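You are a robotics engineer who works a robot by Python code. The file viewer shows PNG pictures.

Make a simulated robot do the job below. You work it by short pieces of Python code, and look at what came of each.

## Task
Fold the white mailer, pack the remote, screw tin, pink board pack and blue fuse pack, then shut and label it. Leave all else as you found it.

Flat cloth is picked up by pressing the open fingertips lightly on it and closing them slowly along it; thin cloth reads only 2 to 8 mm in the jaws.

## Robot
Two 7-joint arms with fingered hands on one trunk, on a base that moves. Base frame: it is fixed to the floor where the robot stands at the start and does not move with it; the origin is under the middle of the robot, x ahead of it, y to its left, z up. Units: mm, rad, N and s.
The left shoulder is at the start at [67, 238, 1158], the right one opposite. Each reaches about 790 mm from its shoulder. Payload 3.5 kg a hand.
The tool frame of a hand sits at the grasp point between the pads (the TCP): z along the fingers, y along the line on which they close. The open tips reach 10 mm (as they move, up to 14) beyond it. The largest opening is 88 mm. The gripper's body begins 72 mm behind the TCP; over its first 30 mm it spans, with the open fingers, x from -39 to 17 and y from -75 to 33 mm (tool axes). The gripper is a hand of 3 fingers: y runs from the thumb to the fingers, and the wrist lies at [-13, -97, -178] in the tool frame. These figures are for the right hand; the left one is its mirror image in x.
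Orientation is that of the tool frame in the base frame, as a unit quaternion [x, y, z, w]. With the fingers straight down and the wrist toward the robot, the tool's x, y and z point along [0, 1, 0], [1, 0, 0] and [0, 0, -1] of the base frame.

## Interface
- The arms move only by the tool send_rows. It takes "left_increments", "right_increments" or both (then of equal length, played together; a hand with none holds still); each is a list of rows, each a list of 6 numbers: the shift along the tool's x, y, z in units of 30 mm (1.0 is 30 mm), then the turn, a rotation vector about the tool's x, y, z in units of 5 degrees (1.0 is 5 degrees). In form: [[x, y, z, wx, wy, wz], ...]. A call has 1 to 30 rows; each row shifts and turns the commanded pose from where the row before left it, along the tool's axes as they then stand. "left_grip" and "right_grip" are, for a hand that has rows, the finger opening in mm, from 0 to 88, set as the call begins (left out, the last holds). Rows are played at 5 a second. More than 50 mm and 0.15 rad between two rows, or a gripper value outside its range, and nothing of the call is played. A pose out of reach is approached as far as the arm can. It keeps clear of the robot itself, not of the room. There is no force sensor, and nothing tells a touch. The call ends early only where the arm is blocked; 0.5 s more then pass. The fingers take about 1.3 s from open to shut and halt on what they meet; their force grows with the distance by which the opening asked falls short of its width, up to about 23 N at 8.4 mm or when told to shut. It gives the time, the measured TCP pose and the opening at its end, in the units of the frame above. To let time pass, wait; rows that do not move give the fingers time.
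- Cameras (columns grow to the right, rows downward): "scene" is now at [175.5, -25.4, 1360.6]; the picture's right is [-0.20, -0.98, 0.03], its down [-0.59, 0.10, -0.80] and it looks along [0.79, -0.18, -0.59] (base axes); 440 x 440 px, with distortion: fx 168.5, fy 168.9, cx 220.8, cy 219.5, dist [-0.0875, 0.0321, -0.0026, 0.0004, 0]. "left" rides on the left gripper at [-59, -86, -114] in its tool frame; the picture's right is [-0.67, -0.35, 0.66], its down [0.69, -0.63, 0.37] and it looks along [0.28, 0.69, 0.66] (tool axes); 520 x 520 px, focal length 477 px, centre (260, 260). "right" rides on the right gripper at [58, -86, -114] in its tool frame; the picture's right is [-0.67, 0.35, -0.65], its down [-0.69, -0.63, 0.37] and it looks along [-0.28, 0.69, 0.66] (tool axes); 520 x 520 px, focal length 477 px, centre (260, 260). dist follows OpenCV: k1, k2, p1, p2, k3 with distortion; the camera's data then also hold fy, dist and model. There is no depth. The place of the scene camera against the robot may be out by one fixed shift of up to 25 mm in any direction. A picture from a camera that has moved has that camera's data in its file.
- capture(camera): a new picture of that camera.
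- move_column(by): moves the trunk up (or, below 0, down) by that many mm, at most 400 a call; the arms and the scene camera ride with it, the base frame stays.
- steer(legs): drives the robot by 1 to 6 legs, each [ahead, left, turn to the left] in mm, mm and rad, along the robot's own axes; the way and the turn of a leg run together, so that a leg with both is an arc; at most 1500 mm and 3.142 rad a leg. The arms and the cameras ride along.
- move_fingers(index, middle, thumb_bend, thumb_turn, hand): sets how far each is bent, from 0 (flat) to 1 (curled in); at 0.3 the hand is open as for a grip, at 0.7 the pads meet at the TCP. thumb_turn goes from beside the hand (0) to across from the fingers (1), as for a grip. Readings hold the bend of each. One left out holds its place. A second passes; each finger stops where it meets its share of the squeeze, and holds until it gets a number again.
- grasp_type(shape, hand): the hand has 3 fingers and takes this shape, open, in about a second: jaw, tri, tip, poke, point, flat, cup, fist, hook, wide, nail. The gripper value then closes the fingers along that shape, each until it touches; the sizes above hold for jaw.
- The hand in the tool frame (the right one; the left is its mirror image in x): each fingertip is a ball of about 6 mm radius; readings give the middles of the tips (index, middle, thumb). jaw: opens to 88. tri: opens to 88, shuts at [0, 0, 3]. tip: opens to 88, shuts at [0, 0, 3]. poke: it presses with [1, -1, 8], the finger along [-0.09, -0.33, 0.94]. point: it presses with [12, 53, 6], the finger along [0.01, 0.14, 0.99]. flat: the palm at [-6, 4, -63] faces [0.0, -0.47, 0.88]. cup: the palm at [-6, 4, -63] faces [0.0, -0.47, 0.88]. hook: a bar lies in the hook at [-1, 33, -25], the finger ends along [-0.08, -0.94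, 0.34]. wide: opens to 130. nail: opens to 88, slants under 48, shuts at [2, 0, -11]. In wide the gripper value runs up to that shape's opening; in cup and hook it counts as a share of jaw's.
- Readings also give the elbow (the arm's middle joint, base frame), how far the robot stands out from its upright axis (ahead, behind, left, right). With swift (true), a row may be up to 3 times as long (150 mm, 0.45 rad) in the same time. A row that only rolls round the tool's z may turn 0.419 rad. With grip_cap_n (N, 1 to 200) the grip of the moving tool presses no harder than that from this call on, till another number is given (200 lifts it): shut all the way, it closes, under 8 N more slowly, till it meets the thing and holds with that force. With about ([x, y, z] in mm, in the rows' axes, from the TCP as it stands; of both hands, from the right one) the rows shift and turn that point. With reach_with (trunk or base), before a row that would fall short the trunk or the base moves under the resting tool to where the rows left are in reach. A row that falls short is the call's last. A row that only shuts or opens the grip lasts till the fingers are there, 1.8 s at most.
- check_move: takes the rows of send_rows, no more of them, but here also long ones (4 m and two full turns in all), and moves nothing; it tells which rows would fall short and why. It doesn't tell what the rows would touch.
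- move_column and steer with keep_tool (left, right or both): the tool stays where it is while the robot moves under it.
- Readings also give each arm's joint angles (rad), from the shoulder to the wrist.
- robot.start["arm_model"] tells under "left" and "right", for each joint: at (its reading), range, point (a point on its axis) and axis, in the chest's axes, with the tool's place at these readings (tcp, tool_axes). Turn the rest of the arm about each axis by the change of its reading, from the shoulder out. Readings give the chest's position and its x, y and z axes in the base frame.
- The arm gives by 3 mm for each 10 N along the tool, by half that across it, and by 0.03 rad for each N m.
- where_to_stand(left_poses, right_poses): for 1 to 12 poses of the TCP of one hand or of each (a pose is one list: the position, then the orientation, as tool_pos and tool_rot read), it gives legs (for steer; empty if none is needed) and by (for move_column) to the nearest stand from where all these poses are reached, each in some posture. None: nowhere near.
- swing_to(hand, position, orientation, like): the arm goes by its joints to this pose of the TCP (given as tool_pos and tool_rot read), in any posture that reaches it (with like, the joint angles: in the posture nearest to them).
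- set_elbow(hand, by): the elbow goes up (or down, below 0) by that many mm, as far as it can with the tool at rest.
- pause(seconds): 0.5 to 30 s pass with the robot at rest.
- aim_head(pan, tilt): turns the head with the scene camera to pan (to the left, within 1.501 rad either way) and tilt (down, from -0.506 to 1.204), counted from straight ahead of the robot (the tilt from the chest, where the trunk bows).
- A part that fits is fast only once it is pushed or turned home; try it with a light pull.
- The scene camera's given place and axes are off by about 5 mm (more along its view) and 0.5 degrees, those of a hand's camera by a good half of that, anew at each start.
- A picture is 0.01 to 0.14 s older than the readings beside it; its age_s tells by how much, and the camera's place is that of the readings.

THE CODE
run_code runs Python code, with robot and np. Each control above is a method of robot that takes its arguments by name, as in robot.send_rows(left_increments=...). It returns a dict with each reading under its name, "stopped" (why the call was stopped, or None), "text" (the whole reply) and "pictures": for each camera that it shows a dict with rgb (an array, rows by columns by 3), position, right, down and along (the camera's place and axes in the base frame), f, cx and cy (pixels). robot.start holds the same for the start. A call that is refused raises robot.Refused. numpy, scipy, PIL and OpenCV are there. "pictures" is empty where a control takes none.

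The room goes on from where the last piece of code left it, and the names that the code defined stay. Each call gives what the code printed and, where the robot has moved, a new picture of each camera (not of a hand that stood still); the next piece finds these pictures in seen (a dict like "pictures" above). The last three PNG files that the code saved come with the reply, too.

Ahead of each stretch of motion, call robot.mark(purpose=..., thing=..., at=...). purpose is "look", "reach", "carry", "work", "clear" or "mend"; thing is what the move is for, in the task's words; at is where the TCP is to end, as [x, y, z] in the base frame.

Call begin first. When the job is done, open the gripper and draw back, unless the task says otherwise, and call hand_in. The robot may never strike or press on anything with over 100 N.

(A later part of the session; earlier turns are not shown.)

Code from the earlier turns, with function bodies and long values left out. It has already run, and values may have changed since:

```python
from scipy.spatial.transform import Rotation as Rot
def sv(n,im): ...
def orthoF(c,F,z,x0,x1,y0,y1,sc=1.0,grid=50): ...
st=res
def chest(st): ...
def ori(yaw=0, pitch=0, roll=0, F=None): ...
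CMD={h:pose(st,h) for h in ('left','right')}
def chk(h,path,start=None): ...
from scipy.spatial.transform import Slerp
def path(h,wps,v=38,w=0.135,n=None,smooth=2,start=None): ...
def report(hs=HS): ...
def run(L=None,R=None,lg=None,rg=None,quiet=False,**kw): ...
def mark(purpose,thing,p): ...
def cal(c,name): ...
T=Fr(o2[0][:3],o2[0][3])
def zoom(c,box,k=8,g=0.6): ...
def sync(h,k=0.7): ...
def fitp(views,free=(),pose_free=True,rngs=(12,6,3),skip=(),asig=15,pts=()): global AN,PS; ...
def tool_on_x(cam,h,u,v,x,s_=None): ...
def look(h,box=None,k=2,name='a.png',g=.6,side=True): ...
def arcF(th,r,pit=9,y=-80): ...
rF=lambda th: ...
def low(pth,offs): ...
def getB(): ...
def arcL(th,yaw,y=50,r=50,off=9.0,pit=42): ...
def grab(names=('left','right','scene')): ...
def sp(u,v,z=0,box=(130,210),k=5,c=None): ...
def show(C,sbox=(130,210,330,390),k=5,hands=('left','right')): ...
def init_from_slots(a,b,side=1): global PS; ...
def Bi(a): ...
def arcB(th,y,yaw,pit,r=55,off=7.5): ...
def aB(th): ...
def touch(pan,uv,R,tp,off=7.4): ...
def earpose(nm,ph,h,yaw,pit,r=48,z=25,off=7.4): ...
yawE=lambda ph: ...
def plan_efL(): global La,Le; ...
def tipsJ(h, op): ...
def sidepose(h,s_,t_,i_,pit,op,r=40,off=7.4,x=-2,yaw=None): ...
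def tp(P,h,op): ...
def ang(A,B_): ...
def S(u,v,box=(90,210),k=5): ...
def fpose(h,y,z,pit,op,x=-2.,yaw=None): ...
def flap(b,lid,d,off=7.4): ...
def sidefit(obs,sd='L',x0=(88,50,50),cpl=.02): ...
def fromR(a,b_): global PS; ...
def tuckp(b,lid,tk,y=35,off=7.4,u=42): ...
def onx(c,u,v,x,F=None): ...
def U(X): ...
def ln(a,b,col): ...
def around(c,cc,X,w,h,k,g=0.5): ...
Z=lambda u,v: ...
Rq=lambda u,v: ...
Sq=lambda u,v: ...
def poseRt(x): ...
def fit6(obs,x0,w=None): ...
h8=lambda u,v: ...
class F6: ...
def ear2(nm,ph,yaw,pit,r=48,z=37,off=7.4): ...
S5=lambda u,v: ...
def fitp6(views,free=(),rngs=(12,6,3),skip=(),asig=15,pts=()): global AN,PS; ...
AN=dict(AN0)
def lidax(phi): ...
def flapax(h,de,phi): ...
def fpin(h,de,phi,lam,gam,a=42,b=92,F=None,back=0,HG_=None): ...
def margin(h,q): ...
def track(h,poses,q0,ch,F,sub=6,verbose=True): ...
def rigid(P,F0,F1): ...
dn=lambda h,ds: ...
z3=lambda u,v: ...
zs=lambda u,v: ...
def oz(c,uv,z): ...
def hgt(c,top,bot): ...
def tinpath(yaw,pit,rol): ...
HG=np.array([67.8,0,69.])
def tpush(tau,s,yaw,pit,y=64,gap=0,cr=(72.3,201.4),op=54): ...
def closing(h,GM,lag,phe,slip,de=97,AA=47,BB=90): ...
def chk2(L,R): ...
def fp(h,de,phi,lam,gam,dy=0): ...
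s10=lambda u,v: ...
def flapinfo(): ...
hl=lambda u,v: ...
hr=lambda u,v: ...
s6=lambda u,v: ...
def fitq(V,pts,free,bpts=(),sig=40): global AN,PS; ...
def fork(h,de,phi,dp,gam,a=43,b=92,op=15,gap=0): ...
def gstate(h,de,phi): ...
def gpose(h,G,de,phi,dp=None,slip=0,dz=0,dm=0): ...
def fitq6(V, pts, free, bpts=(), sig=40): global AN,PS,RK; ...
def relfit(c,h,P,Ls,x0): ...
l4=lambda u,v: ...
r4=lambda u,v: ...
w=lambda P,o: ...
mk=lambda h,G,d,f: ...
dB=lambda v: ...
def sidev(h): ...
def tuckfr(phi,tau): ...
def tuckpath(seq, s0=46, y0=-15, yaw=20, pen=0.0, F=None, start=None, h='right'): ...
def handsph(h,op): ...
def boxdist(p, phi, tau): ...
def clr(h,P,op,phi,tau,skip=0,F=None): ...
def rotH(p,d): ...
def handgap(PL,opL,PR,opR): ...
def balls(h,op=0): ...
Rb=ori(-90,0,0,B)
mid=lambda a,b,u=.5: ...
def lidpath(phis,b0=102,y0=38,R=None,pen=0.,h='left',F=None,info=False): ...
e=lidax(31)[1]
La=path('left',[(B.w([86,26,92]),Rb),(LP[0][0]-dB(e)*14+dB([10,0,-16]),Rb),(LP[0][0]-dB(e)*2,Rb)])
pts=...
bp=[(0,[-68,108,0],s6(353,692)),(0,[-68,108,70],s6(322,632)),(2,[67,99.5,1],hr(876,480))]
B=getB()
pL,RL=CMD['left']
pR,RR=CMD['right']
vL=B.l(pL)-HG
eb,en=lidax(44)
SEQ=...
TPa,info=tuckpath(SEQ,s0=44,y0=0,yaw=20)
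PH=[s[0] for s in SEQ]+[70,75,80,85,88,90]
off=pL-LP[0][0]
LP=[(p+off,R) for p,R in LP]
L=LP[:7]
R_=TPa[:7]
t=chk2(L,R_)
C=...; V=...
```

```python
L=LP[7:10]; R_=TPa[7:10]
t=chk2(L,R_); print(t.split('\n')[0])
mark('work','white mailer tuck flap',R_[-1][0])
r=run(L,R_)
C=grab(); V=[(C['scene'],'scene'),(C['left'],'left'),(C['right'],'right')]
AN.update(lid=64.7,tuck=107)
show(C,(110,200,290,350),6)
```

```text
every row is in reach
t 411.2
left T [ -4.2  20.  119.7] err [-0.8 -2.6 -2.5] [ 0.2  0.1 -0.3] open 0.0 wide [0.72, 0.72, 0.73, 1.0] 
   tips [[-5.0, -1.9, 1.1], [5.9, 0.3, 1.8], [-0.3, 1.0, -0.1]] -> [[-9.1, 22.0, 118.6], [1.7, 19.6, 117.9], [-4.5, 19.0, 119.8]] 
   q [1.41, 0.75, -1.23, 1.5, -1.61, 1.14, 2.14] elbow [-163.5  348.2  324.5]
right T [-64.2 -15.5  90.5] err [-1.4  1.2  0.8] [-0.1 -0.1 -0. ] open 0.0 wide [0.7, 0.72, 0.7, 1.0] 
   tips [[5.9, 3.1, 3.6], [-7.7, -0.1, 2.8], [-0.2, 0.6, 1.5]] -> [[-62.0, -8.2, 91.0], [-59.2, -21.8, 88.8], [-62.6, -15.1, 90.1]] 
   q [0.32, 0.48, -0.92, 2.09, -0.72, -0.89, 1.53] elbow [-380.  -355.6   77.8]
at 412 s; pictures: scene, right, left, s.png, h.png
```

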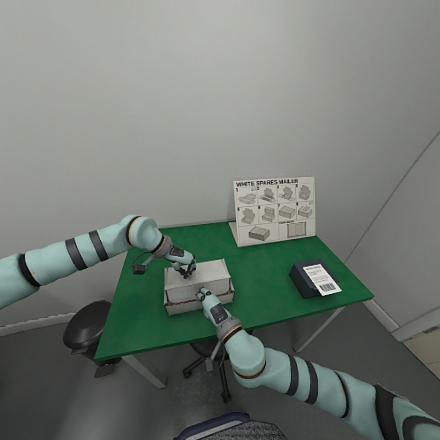

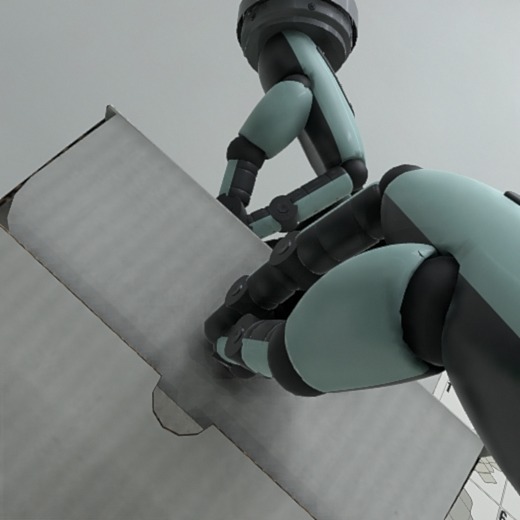

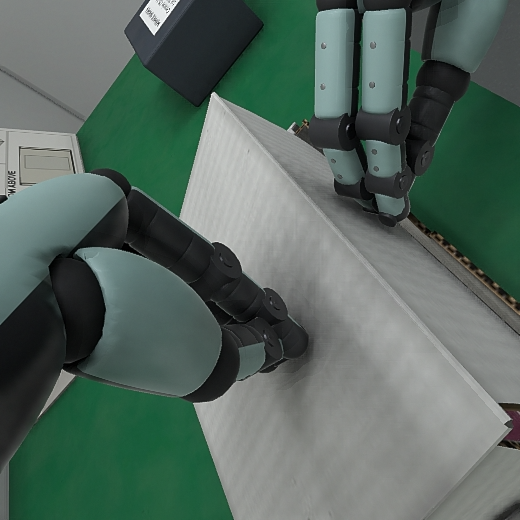

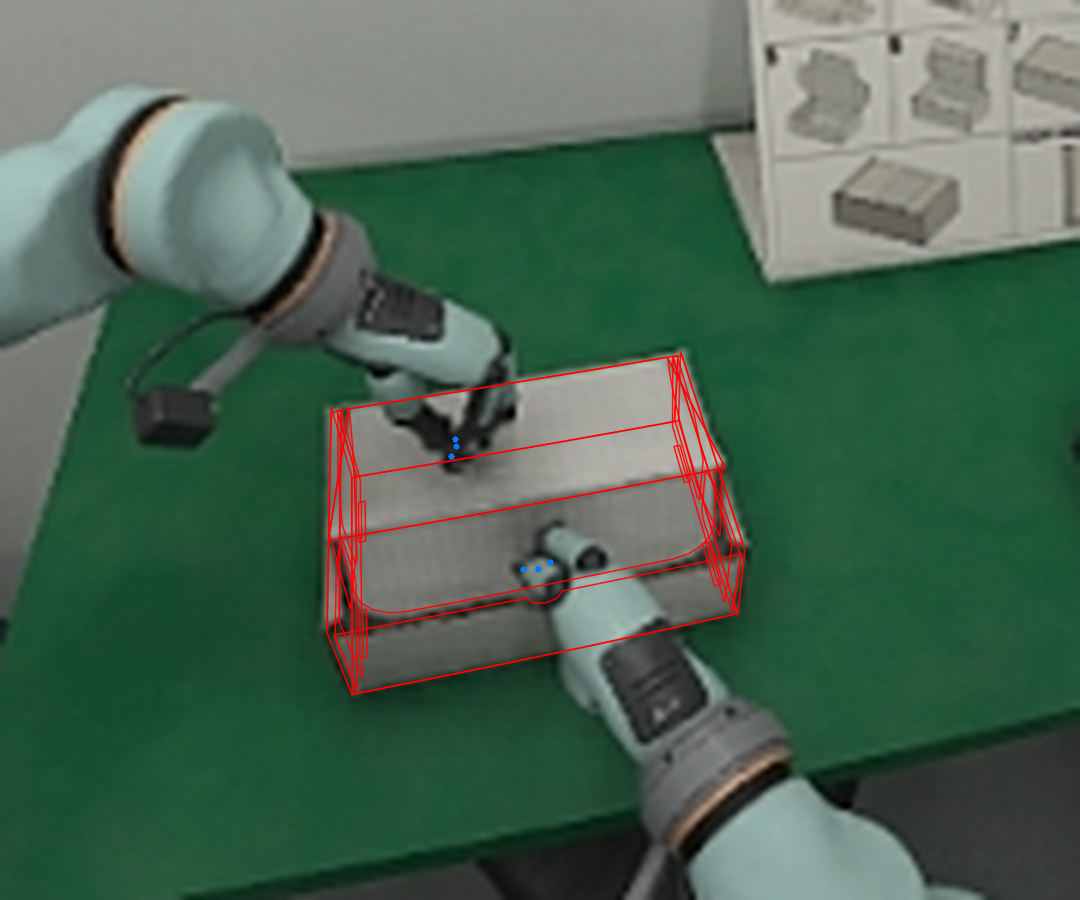

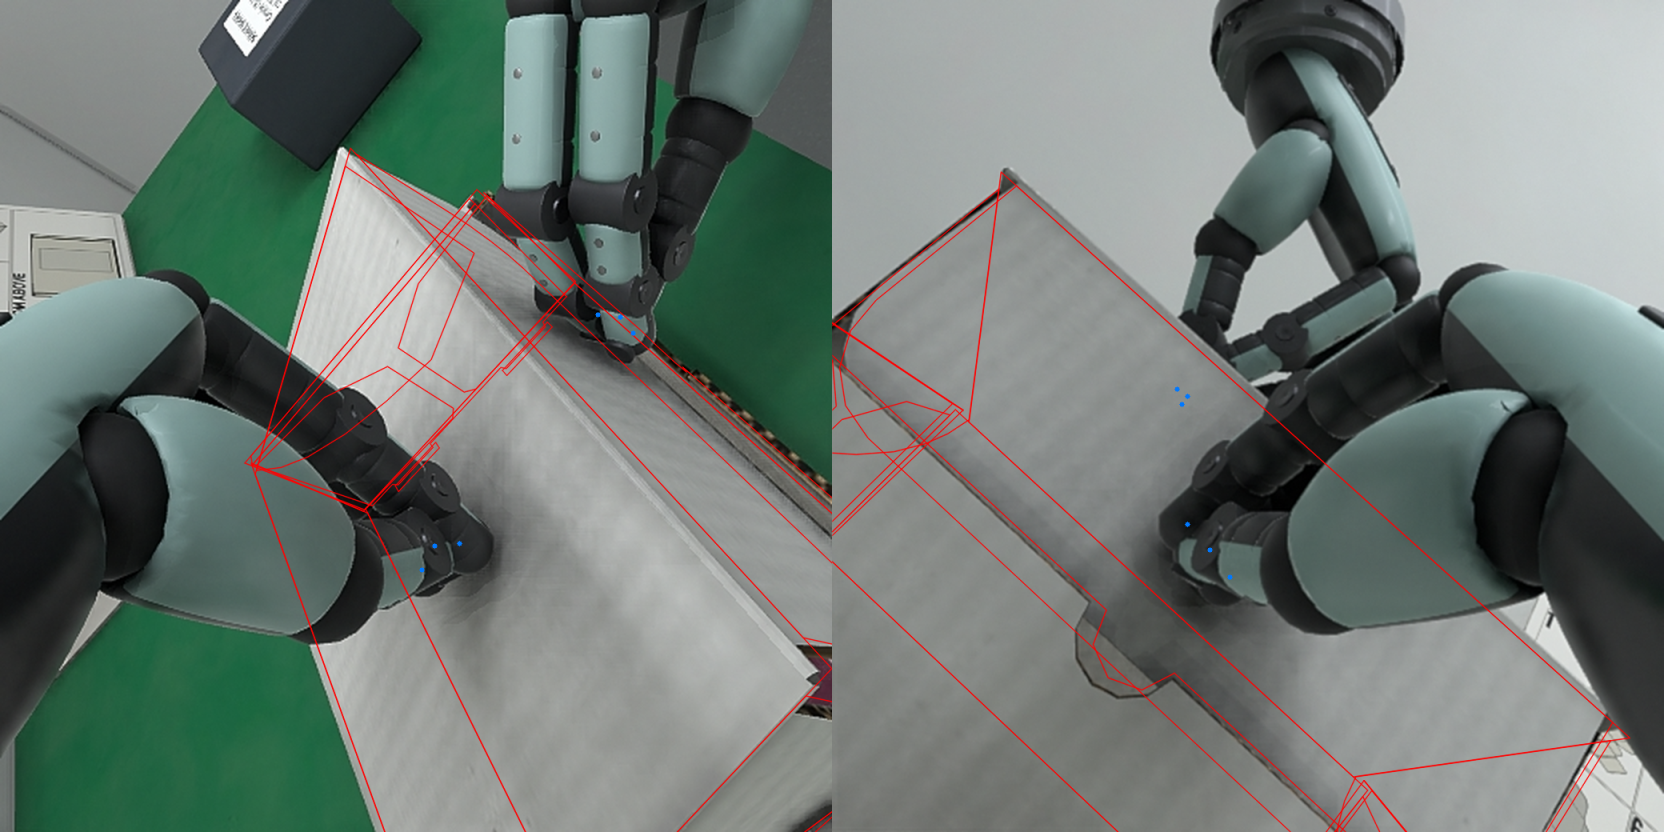

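```python
pL,RL=CMD['left']; pR,RR=CMD['right']
PH=[66,68.5,71,74,77,80,83,85,87,89,90]
vL=B.l(pL-off)-HG; eb,en=lidax(66)
LP=lidpath(PH,b0=vL@eb,y0=B.l(pL)[1],R=RL); o2=pL-LP[0][0]; LP=[(p+o2,R) for p,R in LP]
print([B.l(p).round(1).tolist() for p,_ in LP])
R_=[(pR+dB([-2.4,0,-5.2]),RR),(pR+dB([-10,-1,-5]),RR),(pR+dB([-27,-6,-1]),RR),(pR+dB([-38,-12,2]),RR)]
L=LP[1:5]
print(chk2(L,R_).split('\n')[0])
mark('work','white mailer lid',L[-1][0])
r=run(L,R_)
C=grab(); V=[(C['scene'],'scene'),(C['left'],'left'),(C['right'],'right')]
AN.update(lid=75.7,tuck=100)
show(C,(110,200,290,350),6)
```

```text
[[-9.1, 37.1, 122.2], [-10.8, 37.1, 118.3], [-12.3, 37.1, 114.4], [-13.9, 37.1, 109.6], [-15.3, 37.1, 104.7], [-16.3, 37.1, 99.7], [-17.1, 37.1, 94.8], [-17.5, 37.1, 91.4], [-17.8, 37.1, 88.1], [-18.0, 37.1, 84.8], [-18.0, 37.1, 83.1]]
every row is in reach
t 414.8
left T [ -9.3  19.9 103.1] err [ 0.3 -2.4 -1.6] [ 0.2  0.3 -0.4] open 0.0 wide [0.72, 0.72, 0.73, 1.0] 
   tips [[-5.0, -1.9, 1.1], [5.9, 0.3, 1.8], [-0.3, 1.0, -0.1]] -> [[-14.2, 21.9, 102.0], [-3.4, 19.5, 101.3], [-9.6, 18.9, 103.2]] 
   q [1.38, 0.75, -1.24, 1.52, -1.62, 1.1, 2.15] elbow [-170.7  350.   314.8]
right T [-101.5  -29.4   91.1] err [-1.2  0.5 -0.6] [-0.1  0.  -0. ] open 0.0 wide [0.7, 0.72, 0.7, 1.0] 
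   tips [[5.9, 3.1, 3.6], [-7.7, -0.1, 2.8], [-0.2, 0.6, 1.5]] -> [[-99.3, -22.2, 91.6], [-96.6, -35.7, 89.4], [-100.0, -29.0, 90.7]] 
   q [0.23, 0.53, -0.95, 2.2, -0.78, -0.92, 1.53] elbow [-411.5 -370.6   79.9]
at 415 s; pictures: scene, right, left, s.png, h.png
```

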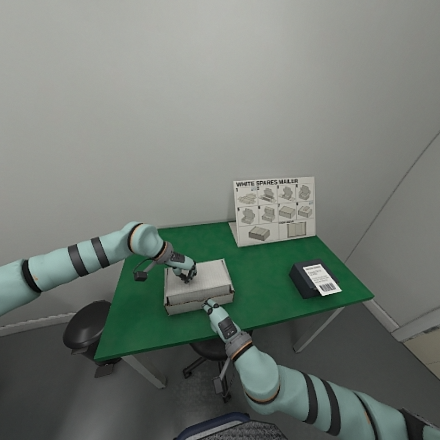

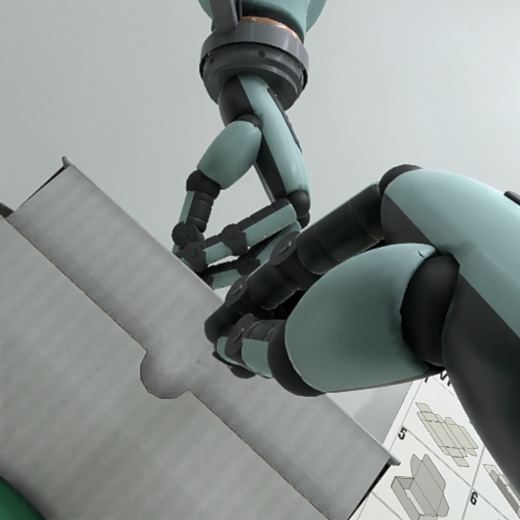

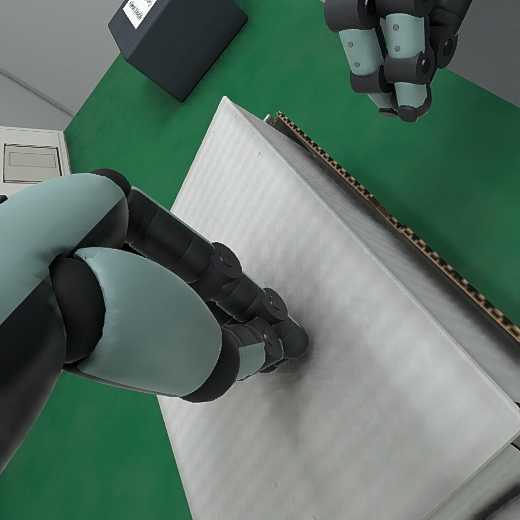

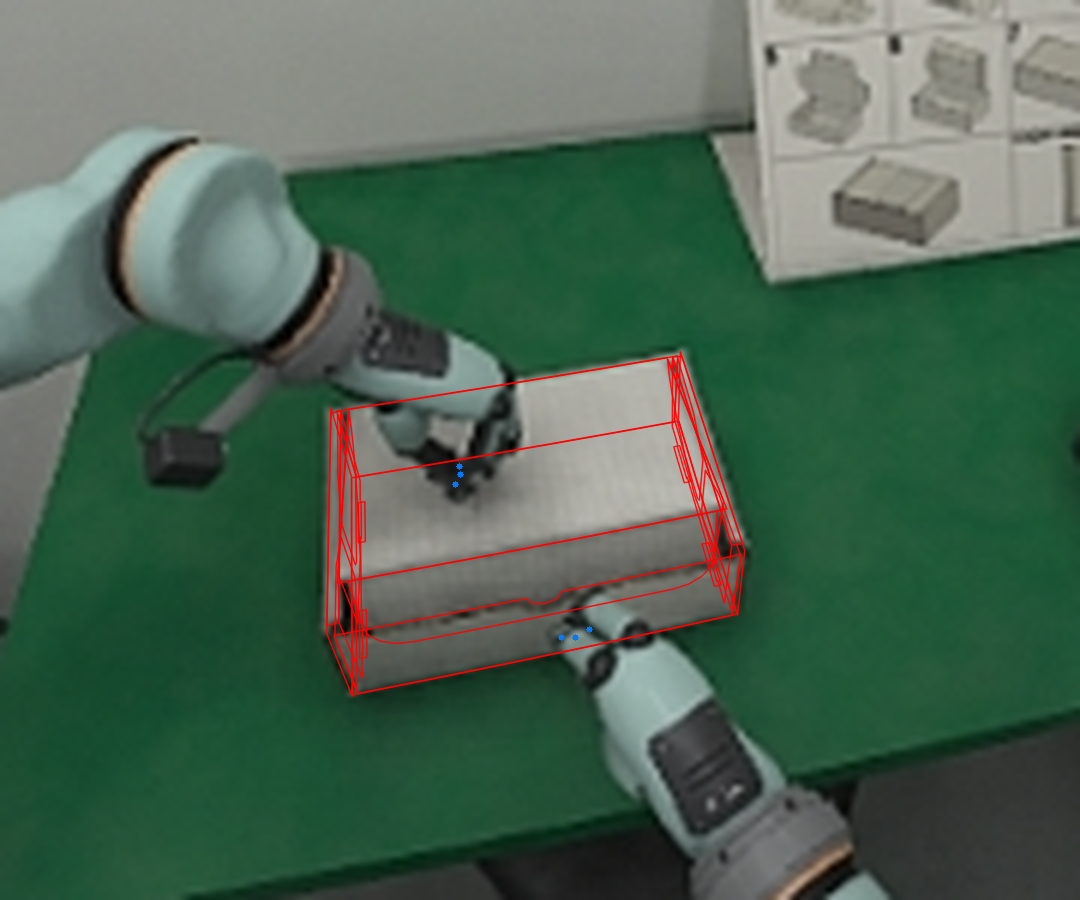

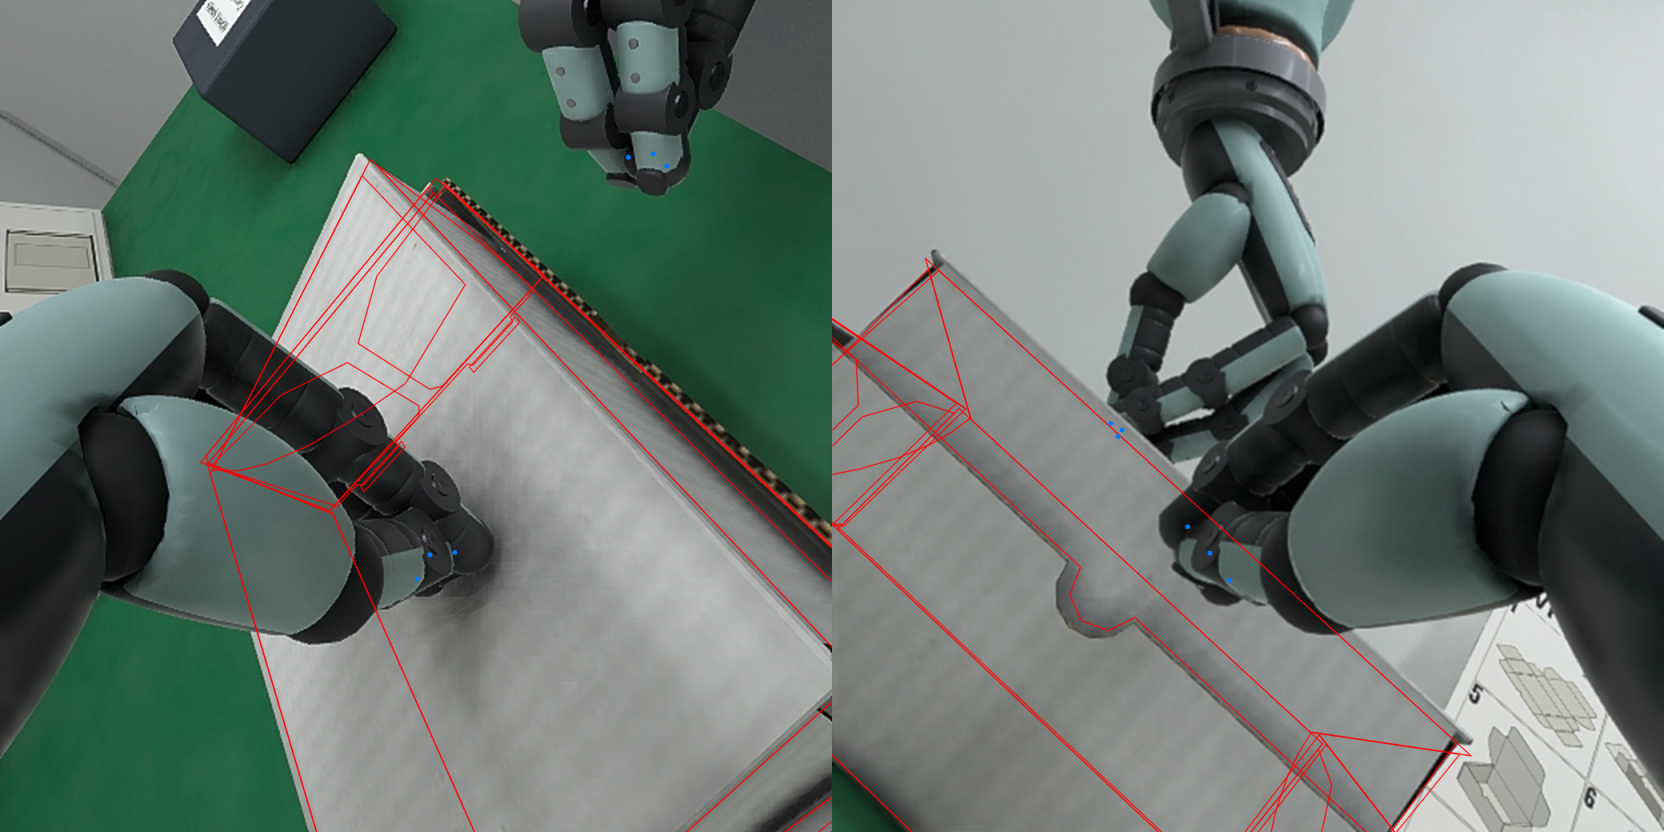

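```python
L=LP[5:8]
mark('work','white mailer lid',L[-1][0])
r=run(L,None)
C=grab(); V=[(C['scene'],'scene'),(C['left'],'left'),(C['right'],'right')]
AN.update(lid=83.2,tuck=94)
show(C,(110,200,290,350),6)
```

```text
t 416.1
left T [-13.7  20.4  89.7] err [-1.9 -1.8 -1.7] [ 0.2  0.3 -0.4] open 0.0 wide [0.72, 0.72, 0.73, 1.0] 
   tips [[-5.0, -1.9, 1.1], [5.9, 0.3, 1.8], [-0.3, 1.0, -0.1]] -> [[-18.7, 22.4, 88.6], [-7.8, 20.1, 87.9], [-14.0, 19.4, 89.8]] 
   q [1.35, 0.74, -1.25, 1.52, -1.64, 1.08, 2.15] elbow [-170.4  344.2  305. ]
at 416 s; pictures: scene, left, s.png, h.png
```

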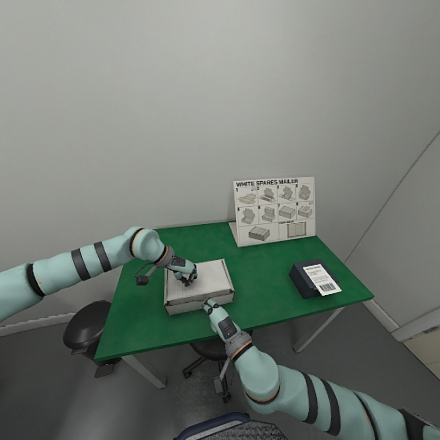

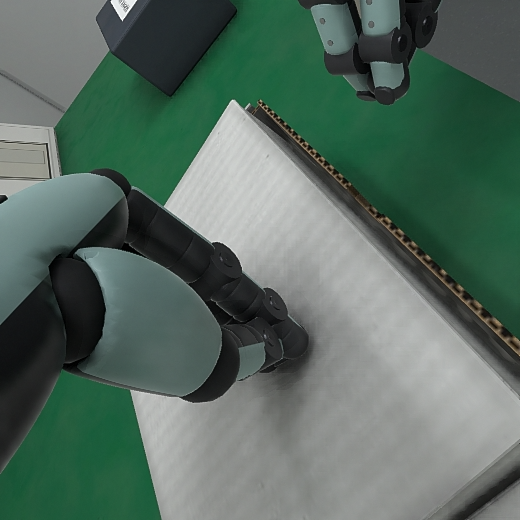

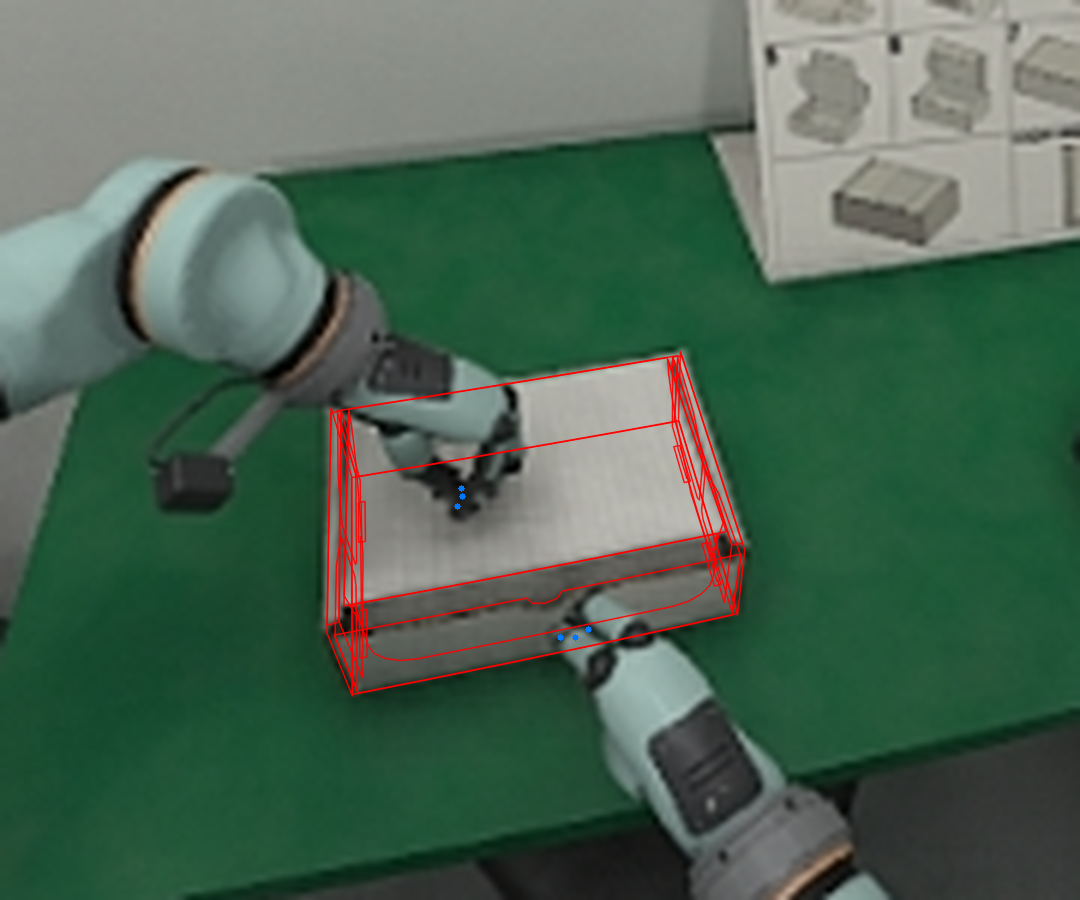

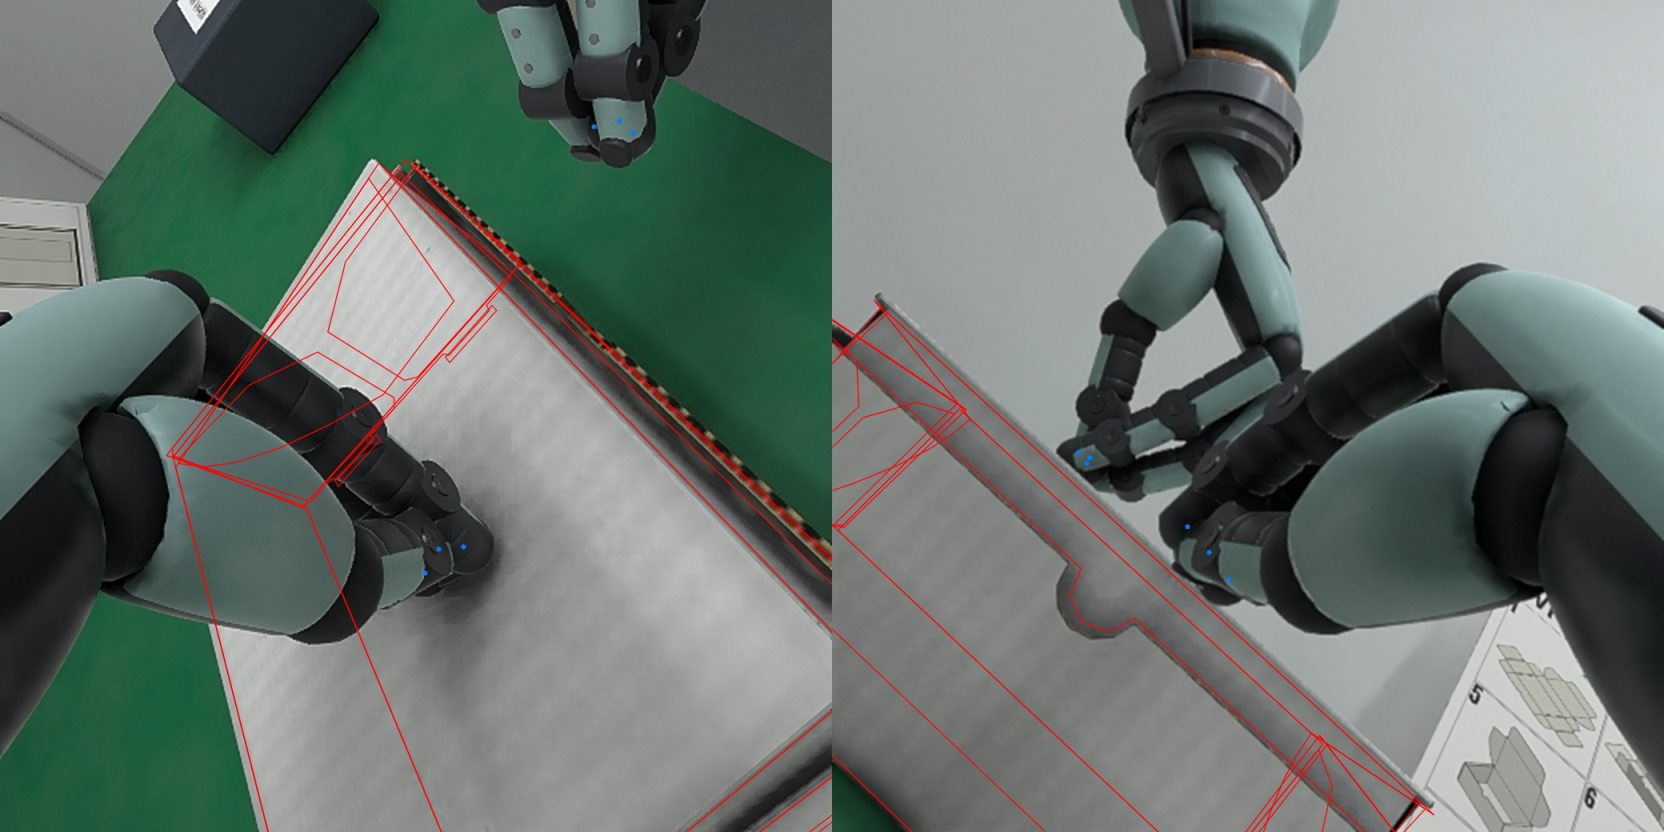

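```python
pL,RL=CMD['left']
L=[(pL+dB([-.4,0,-4.5]),RL),(pL+dB([-.5,0,-8.5]),RL),(pL+dB([-.5,0,-10.5]),RL)]
mark('work','white mailer lid',L[-1][0])
r=run(L,None)
C=grab(); V=[(C['scene'],'scene'),(C['left'],'left'),(C['right'],'right')]
AN.update(lid=88.7,tuck=89)
show(C,(110,200,290,350),6)
sv('z.png',np.hstack([np.array(zoom(C['right'],(0,150,260,520),3)),np.array(zoom(C['left'],(200,50,460,420),3))]))
```

```text
t 417.5
left T [-14.   21.4  78.6] err [-1.7 -0.9 -2.3] [ 0.1  0.1 -0.4] open 0.0 wide [0.72, 0.72, 0.73, 1.0] 
   tips [[-5.1, -2.8, 2.0], [5.9, 0.3, 1.8], [-0.3, 1.0, -0.1]] -> [[-19.1, 24.3, 76.6], [-8.1, 21.0, 76.8], [-14.3, 20.4, 78.7]] 
   q [1.34, 0.74, -1.25, 1.51, -1.64, 1.07, 2.15] elbow [-170.1  345.9  300.3]
at 418 s; pictures: scene, left, s.png, h.png, z.png
```

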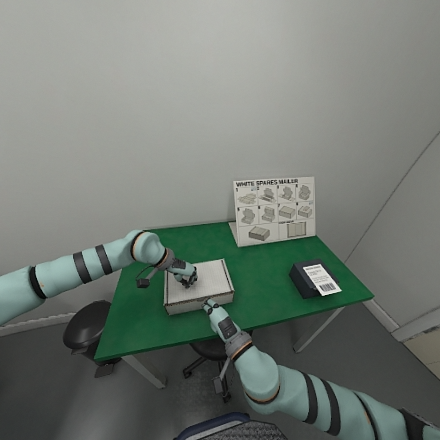

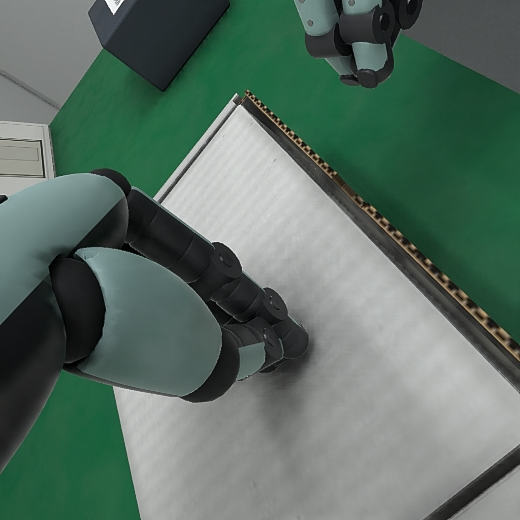

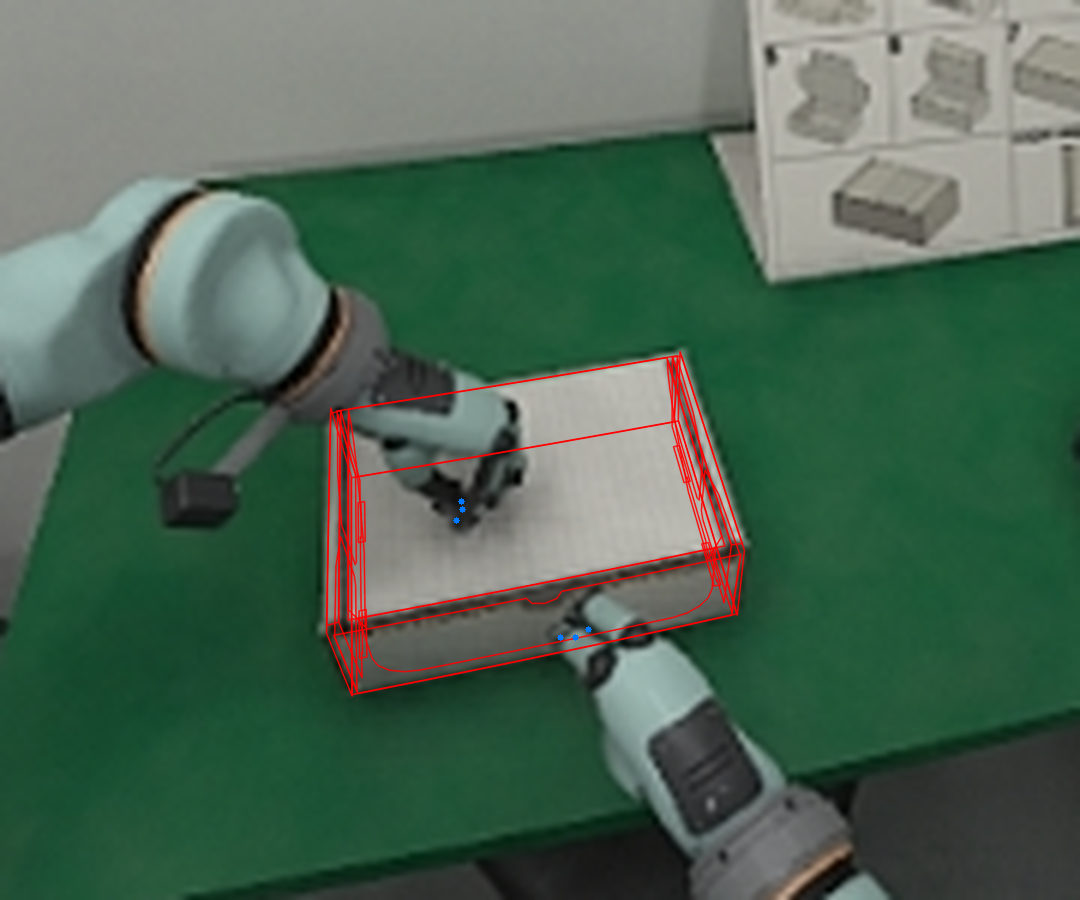

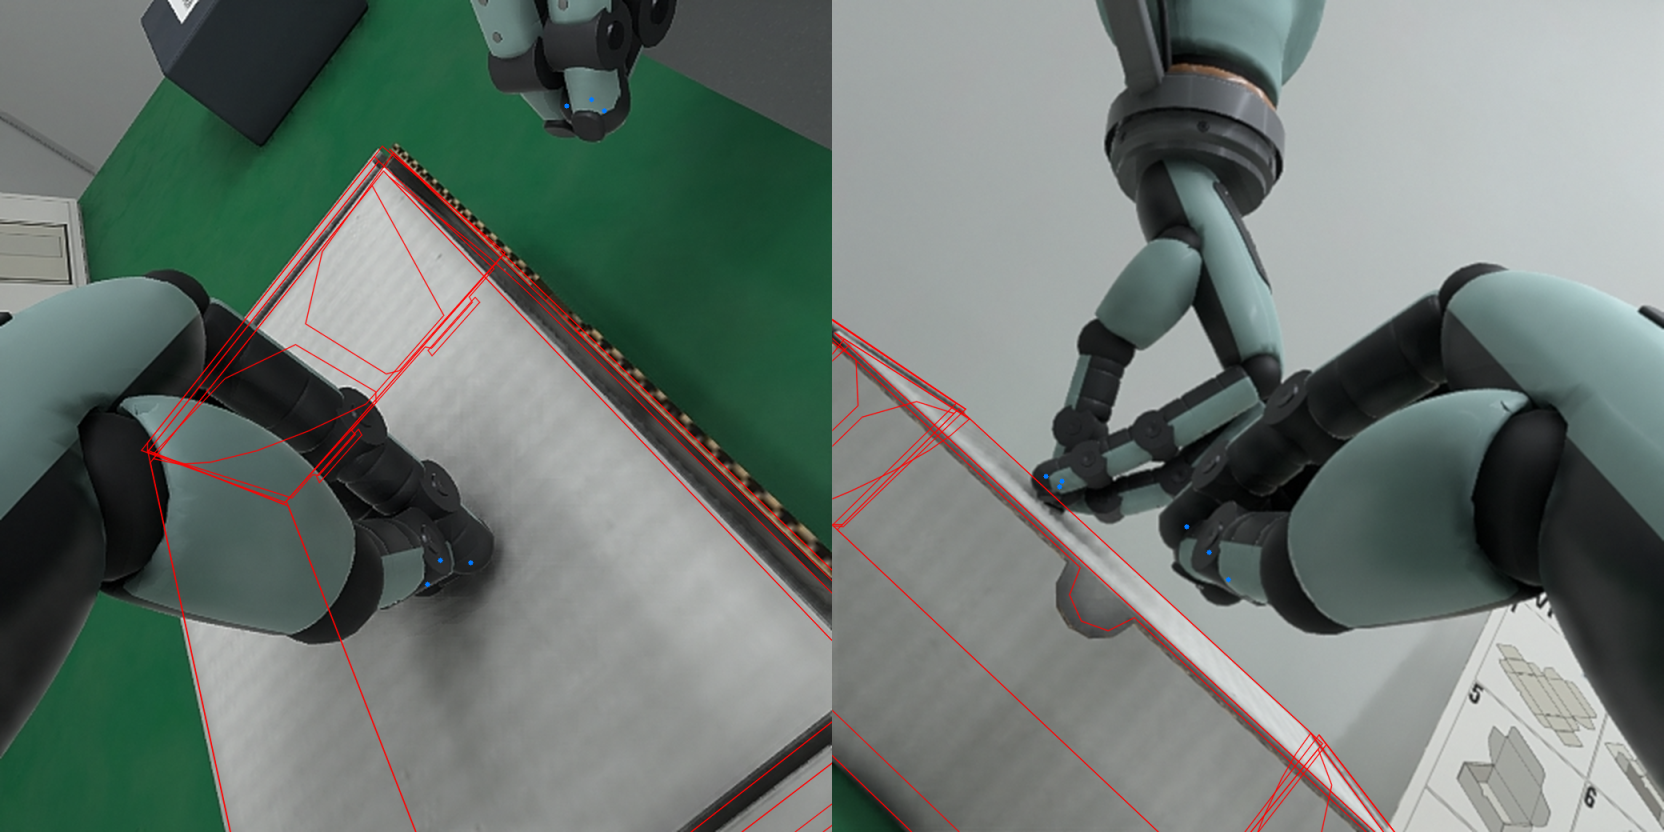

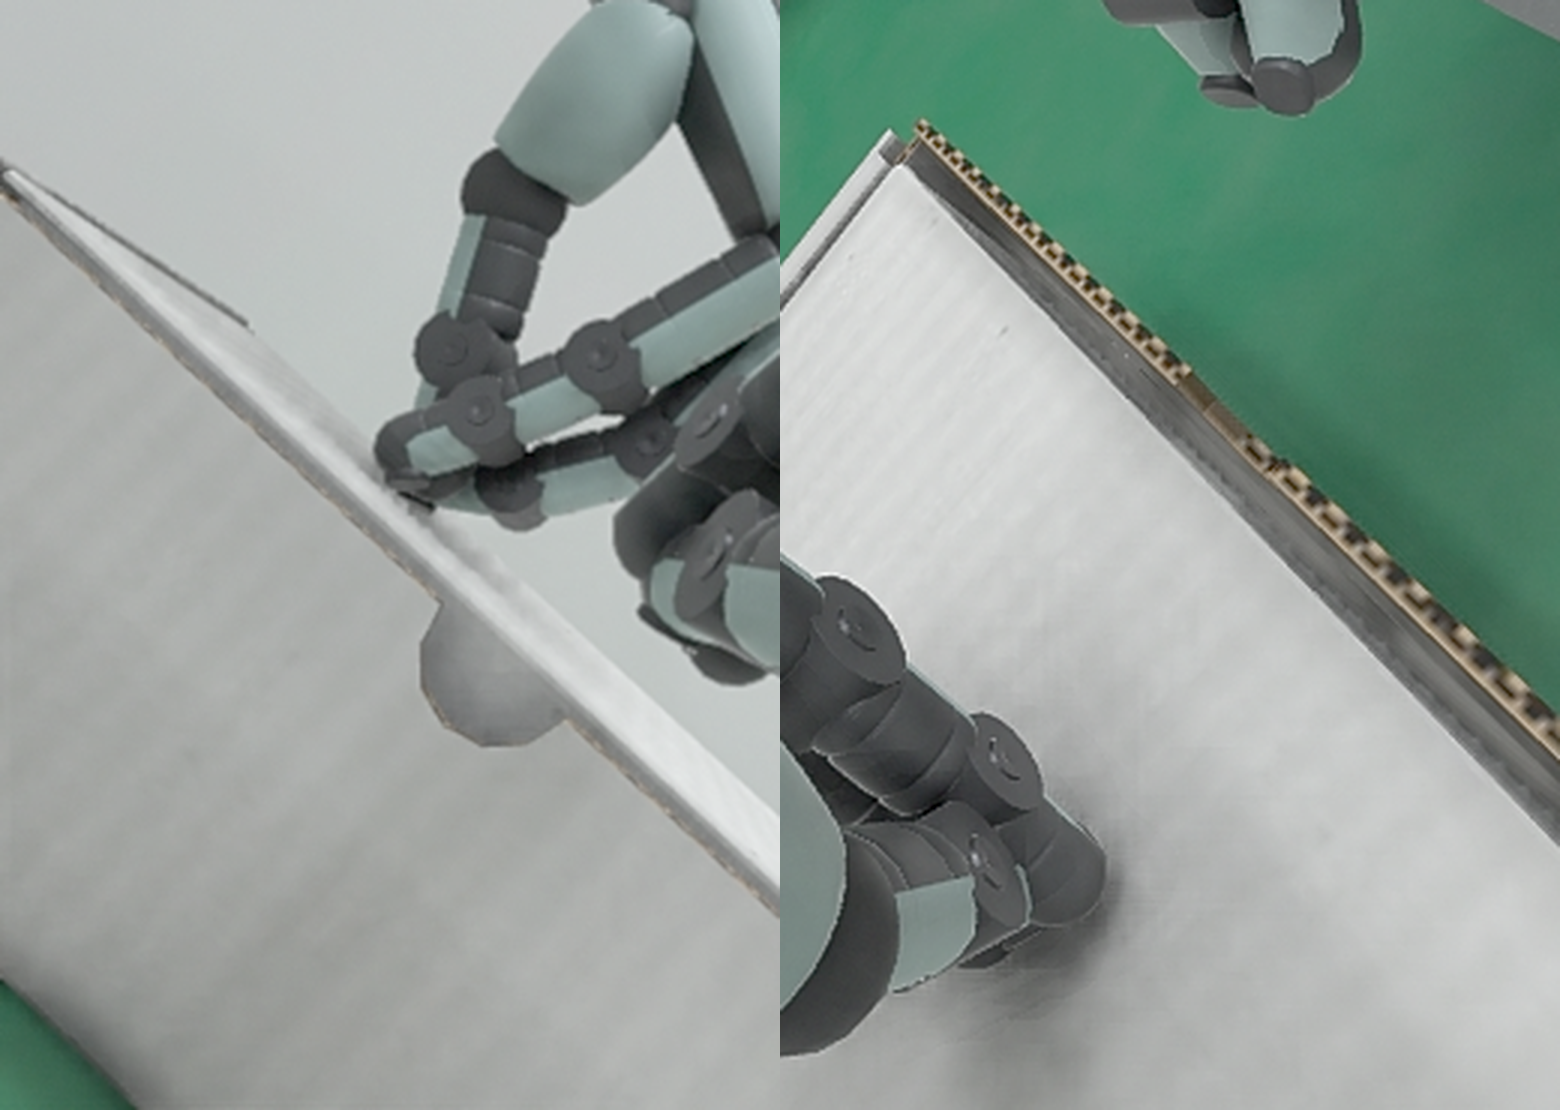

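```python
cs=cal(C['scene'],'scene')
sv('z.png',np.array(zoom(C['scene'],(280,245,355,310),14)))
sv('o.png',np.array(orthoF(cs,T,70,-170,40,-520,-340,sc=4,grid=20)))
sv('b.png',np.array(zoom(C['scene'],(230,172,320,250),12)))
```

```text
at 418 s; pictures: z.png, o.png, b.png
```

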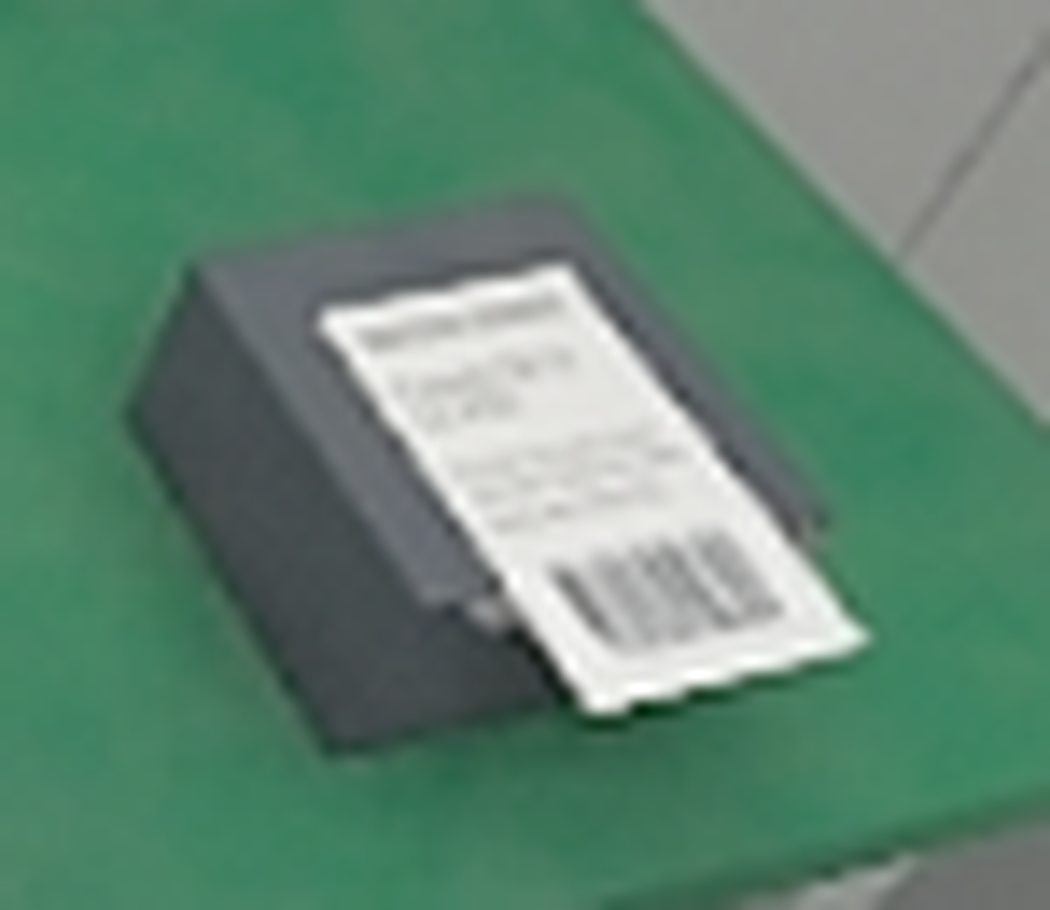

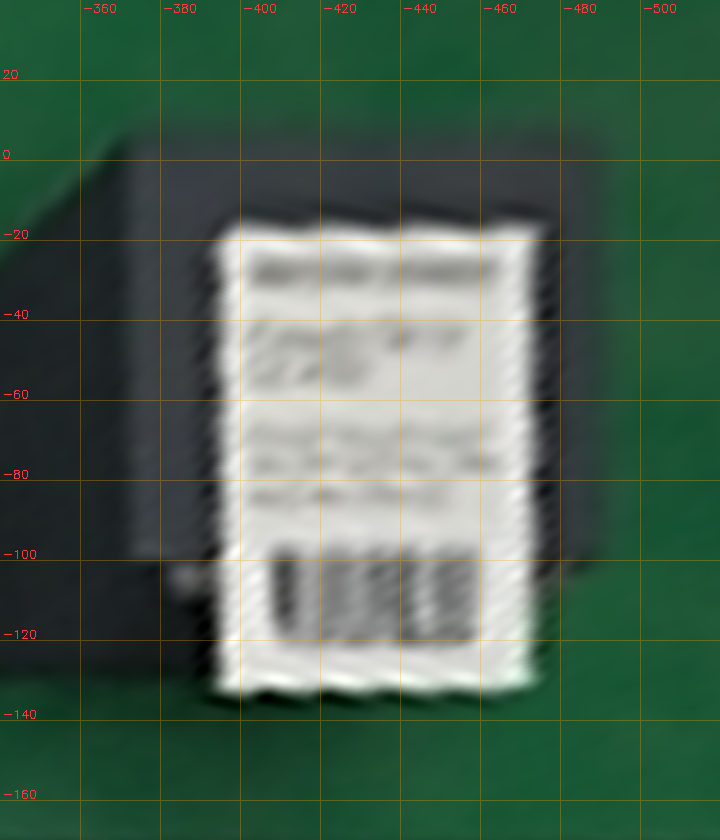

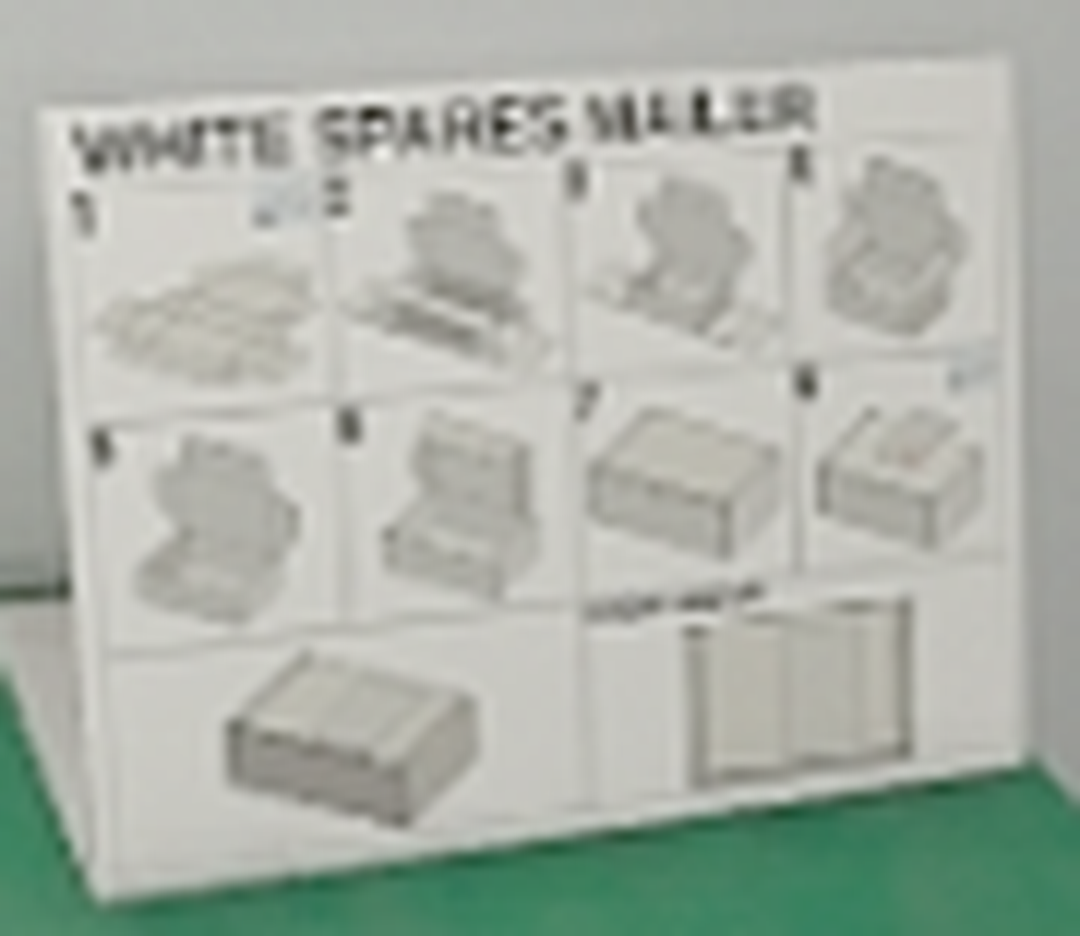

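```python
pL,RL=CMD['left']; pR,RR=CMD['right']
Rg=ori(0,82,0,T)
Ppre=(T.w([-160,-433,72]),Rg)
Rm=Slerp([0,1],Rot.from_matrix([RR,Rg]))
R_=path('right',[(T.w([-165,-230,88]),Rm(.5).as_matrix()),(T.w([-178,-400,75]),Rm(.95).as_matrix()),Ppre])
L=[(pL+dB([0,0,-1]),RL),(pL+dB([0,0,-2]),RL)]
print(len(R_)); t=chk2(L,R_); print(t)
q=track('right',R_[::2]+[R_[-1]],st['right_joint angles'],chest(st),T)
Pg=(T.w([-125,-433,71]),Rg)
print(chk('right',R_+[Pg]).split('\n')[0])
```

```text
13
every row is in reach
left fingertips at the last pose, as now bent (base frame): [[776.0, 308.0, 876.0], [786.0, 301.0, 876.0], [780.0, 303.0, 878.0]]
right fingertips at the last pose, as now bent (base frame): [[512.0, -80.0, 877.0], [508.0, -93.0, 873.0], [508.0, -85.0, 875.0]]
   [ 0.2  0.6 -0.9  2.2 -0.9 -0.9  1.6] err 0 0 elb [-426. -386.   87.] wr [-291. -134.  109.] cam [-261.  -47.   83.]
   [ 0.   0.7 -0.8  2.3 -1.2 -0.8  1.9] err 0 0 elb [-475. -428.  112.] wr [-318. -188.   92.] cam [-280. -103.   70.]
   [-0.1  0.9 -0.8  2.3 -1.4 -0.9  2.3] err 0 0 elb [-513. -463.  149.] wr [-343. -243.   75.] cam [-299. -160.   57.]
   [-0.3  1.  -0.7  2.2 -1.6 -1.1  2.6] err 0 0 elb [-537. -485.  184.] wr [-361. -297.   56.] cam [-310. -217.   43.]
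   [-0.4  1.1 -0.6  2.  -1.6 -1.3  2.9] err 0 0 elb [-550. -494.  204.] wr [-366. -353.   34.] cam [-309. -276.   27.]
   [-0.5  1.  -0.4  1.9 -1.7 -1.4  3. ] err 16 12 elb [-534. -514.  235.] wr [-373. -414.   19.] cam [-304. -335.   11.]
   [-0.5  1.  -0.3  1.8 -1.7 -1.4  3. ] err 33 21 elb [-534. -516.  240.] wr [-366. -459.   14.] cam [-285. -375.    3.]
   [-0.5  1.  -0.3  1.8 -1.7 -1.4  3. ] err 33 21 elb [-534. -516.  240.] wr [-366. -459.   14.] cam [-285. -375.    3.]
every row is in reach
at 421 s; pictures: scene
```

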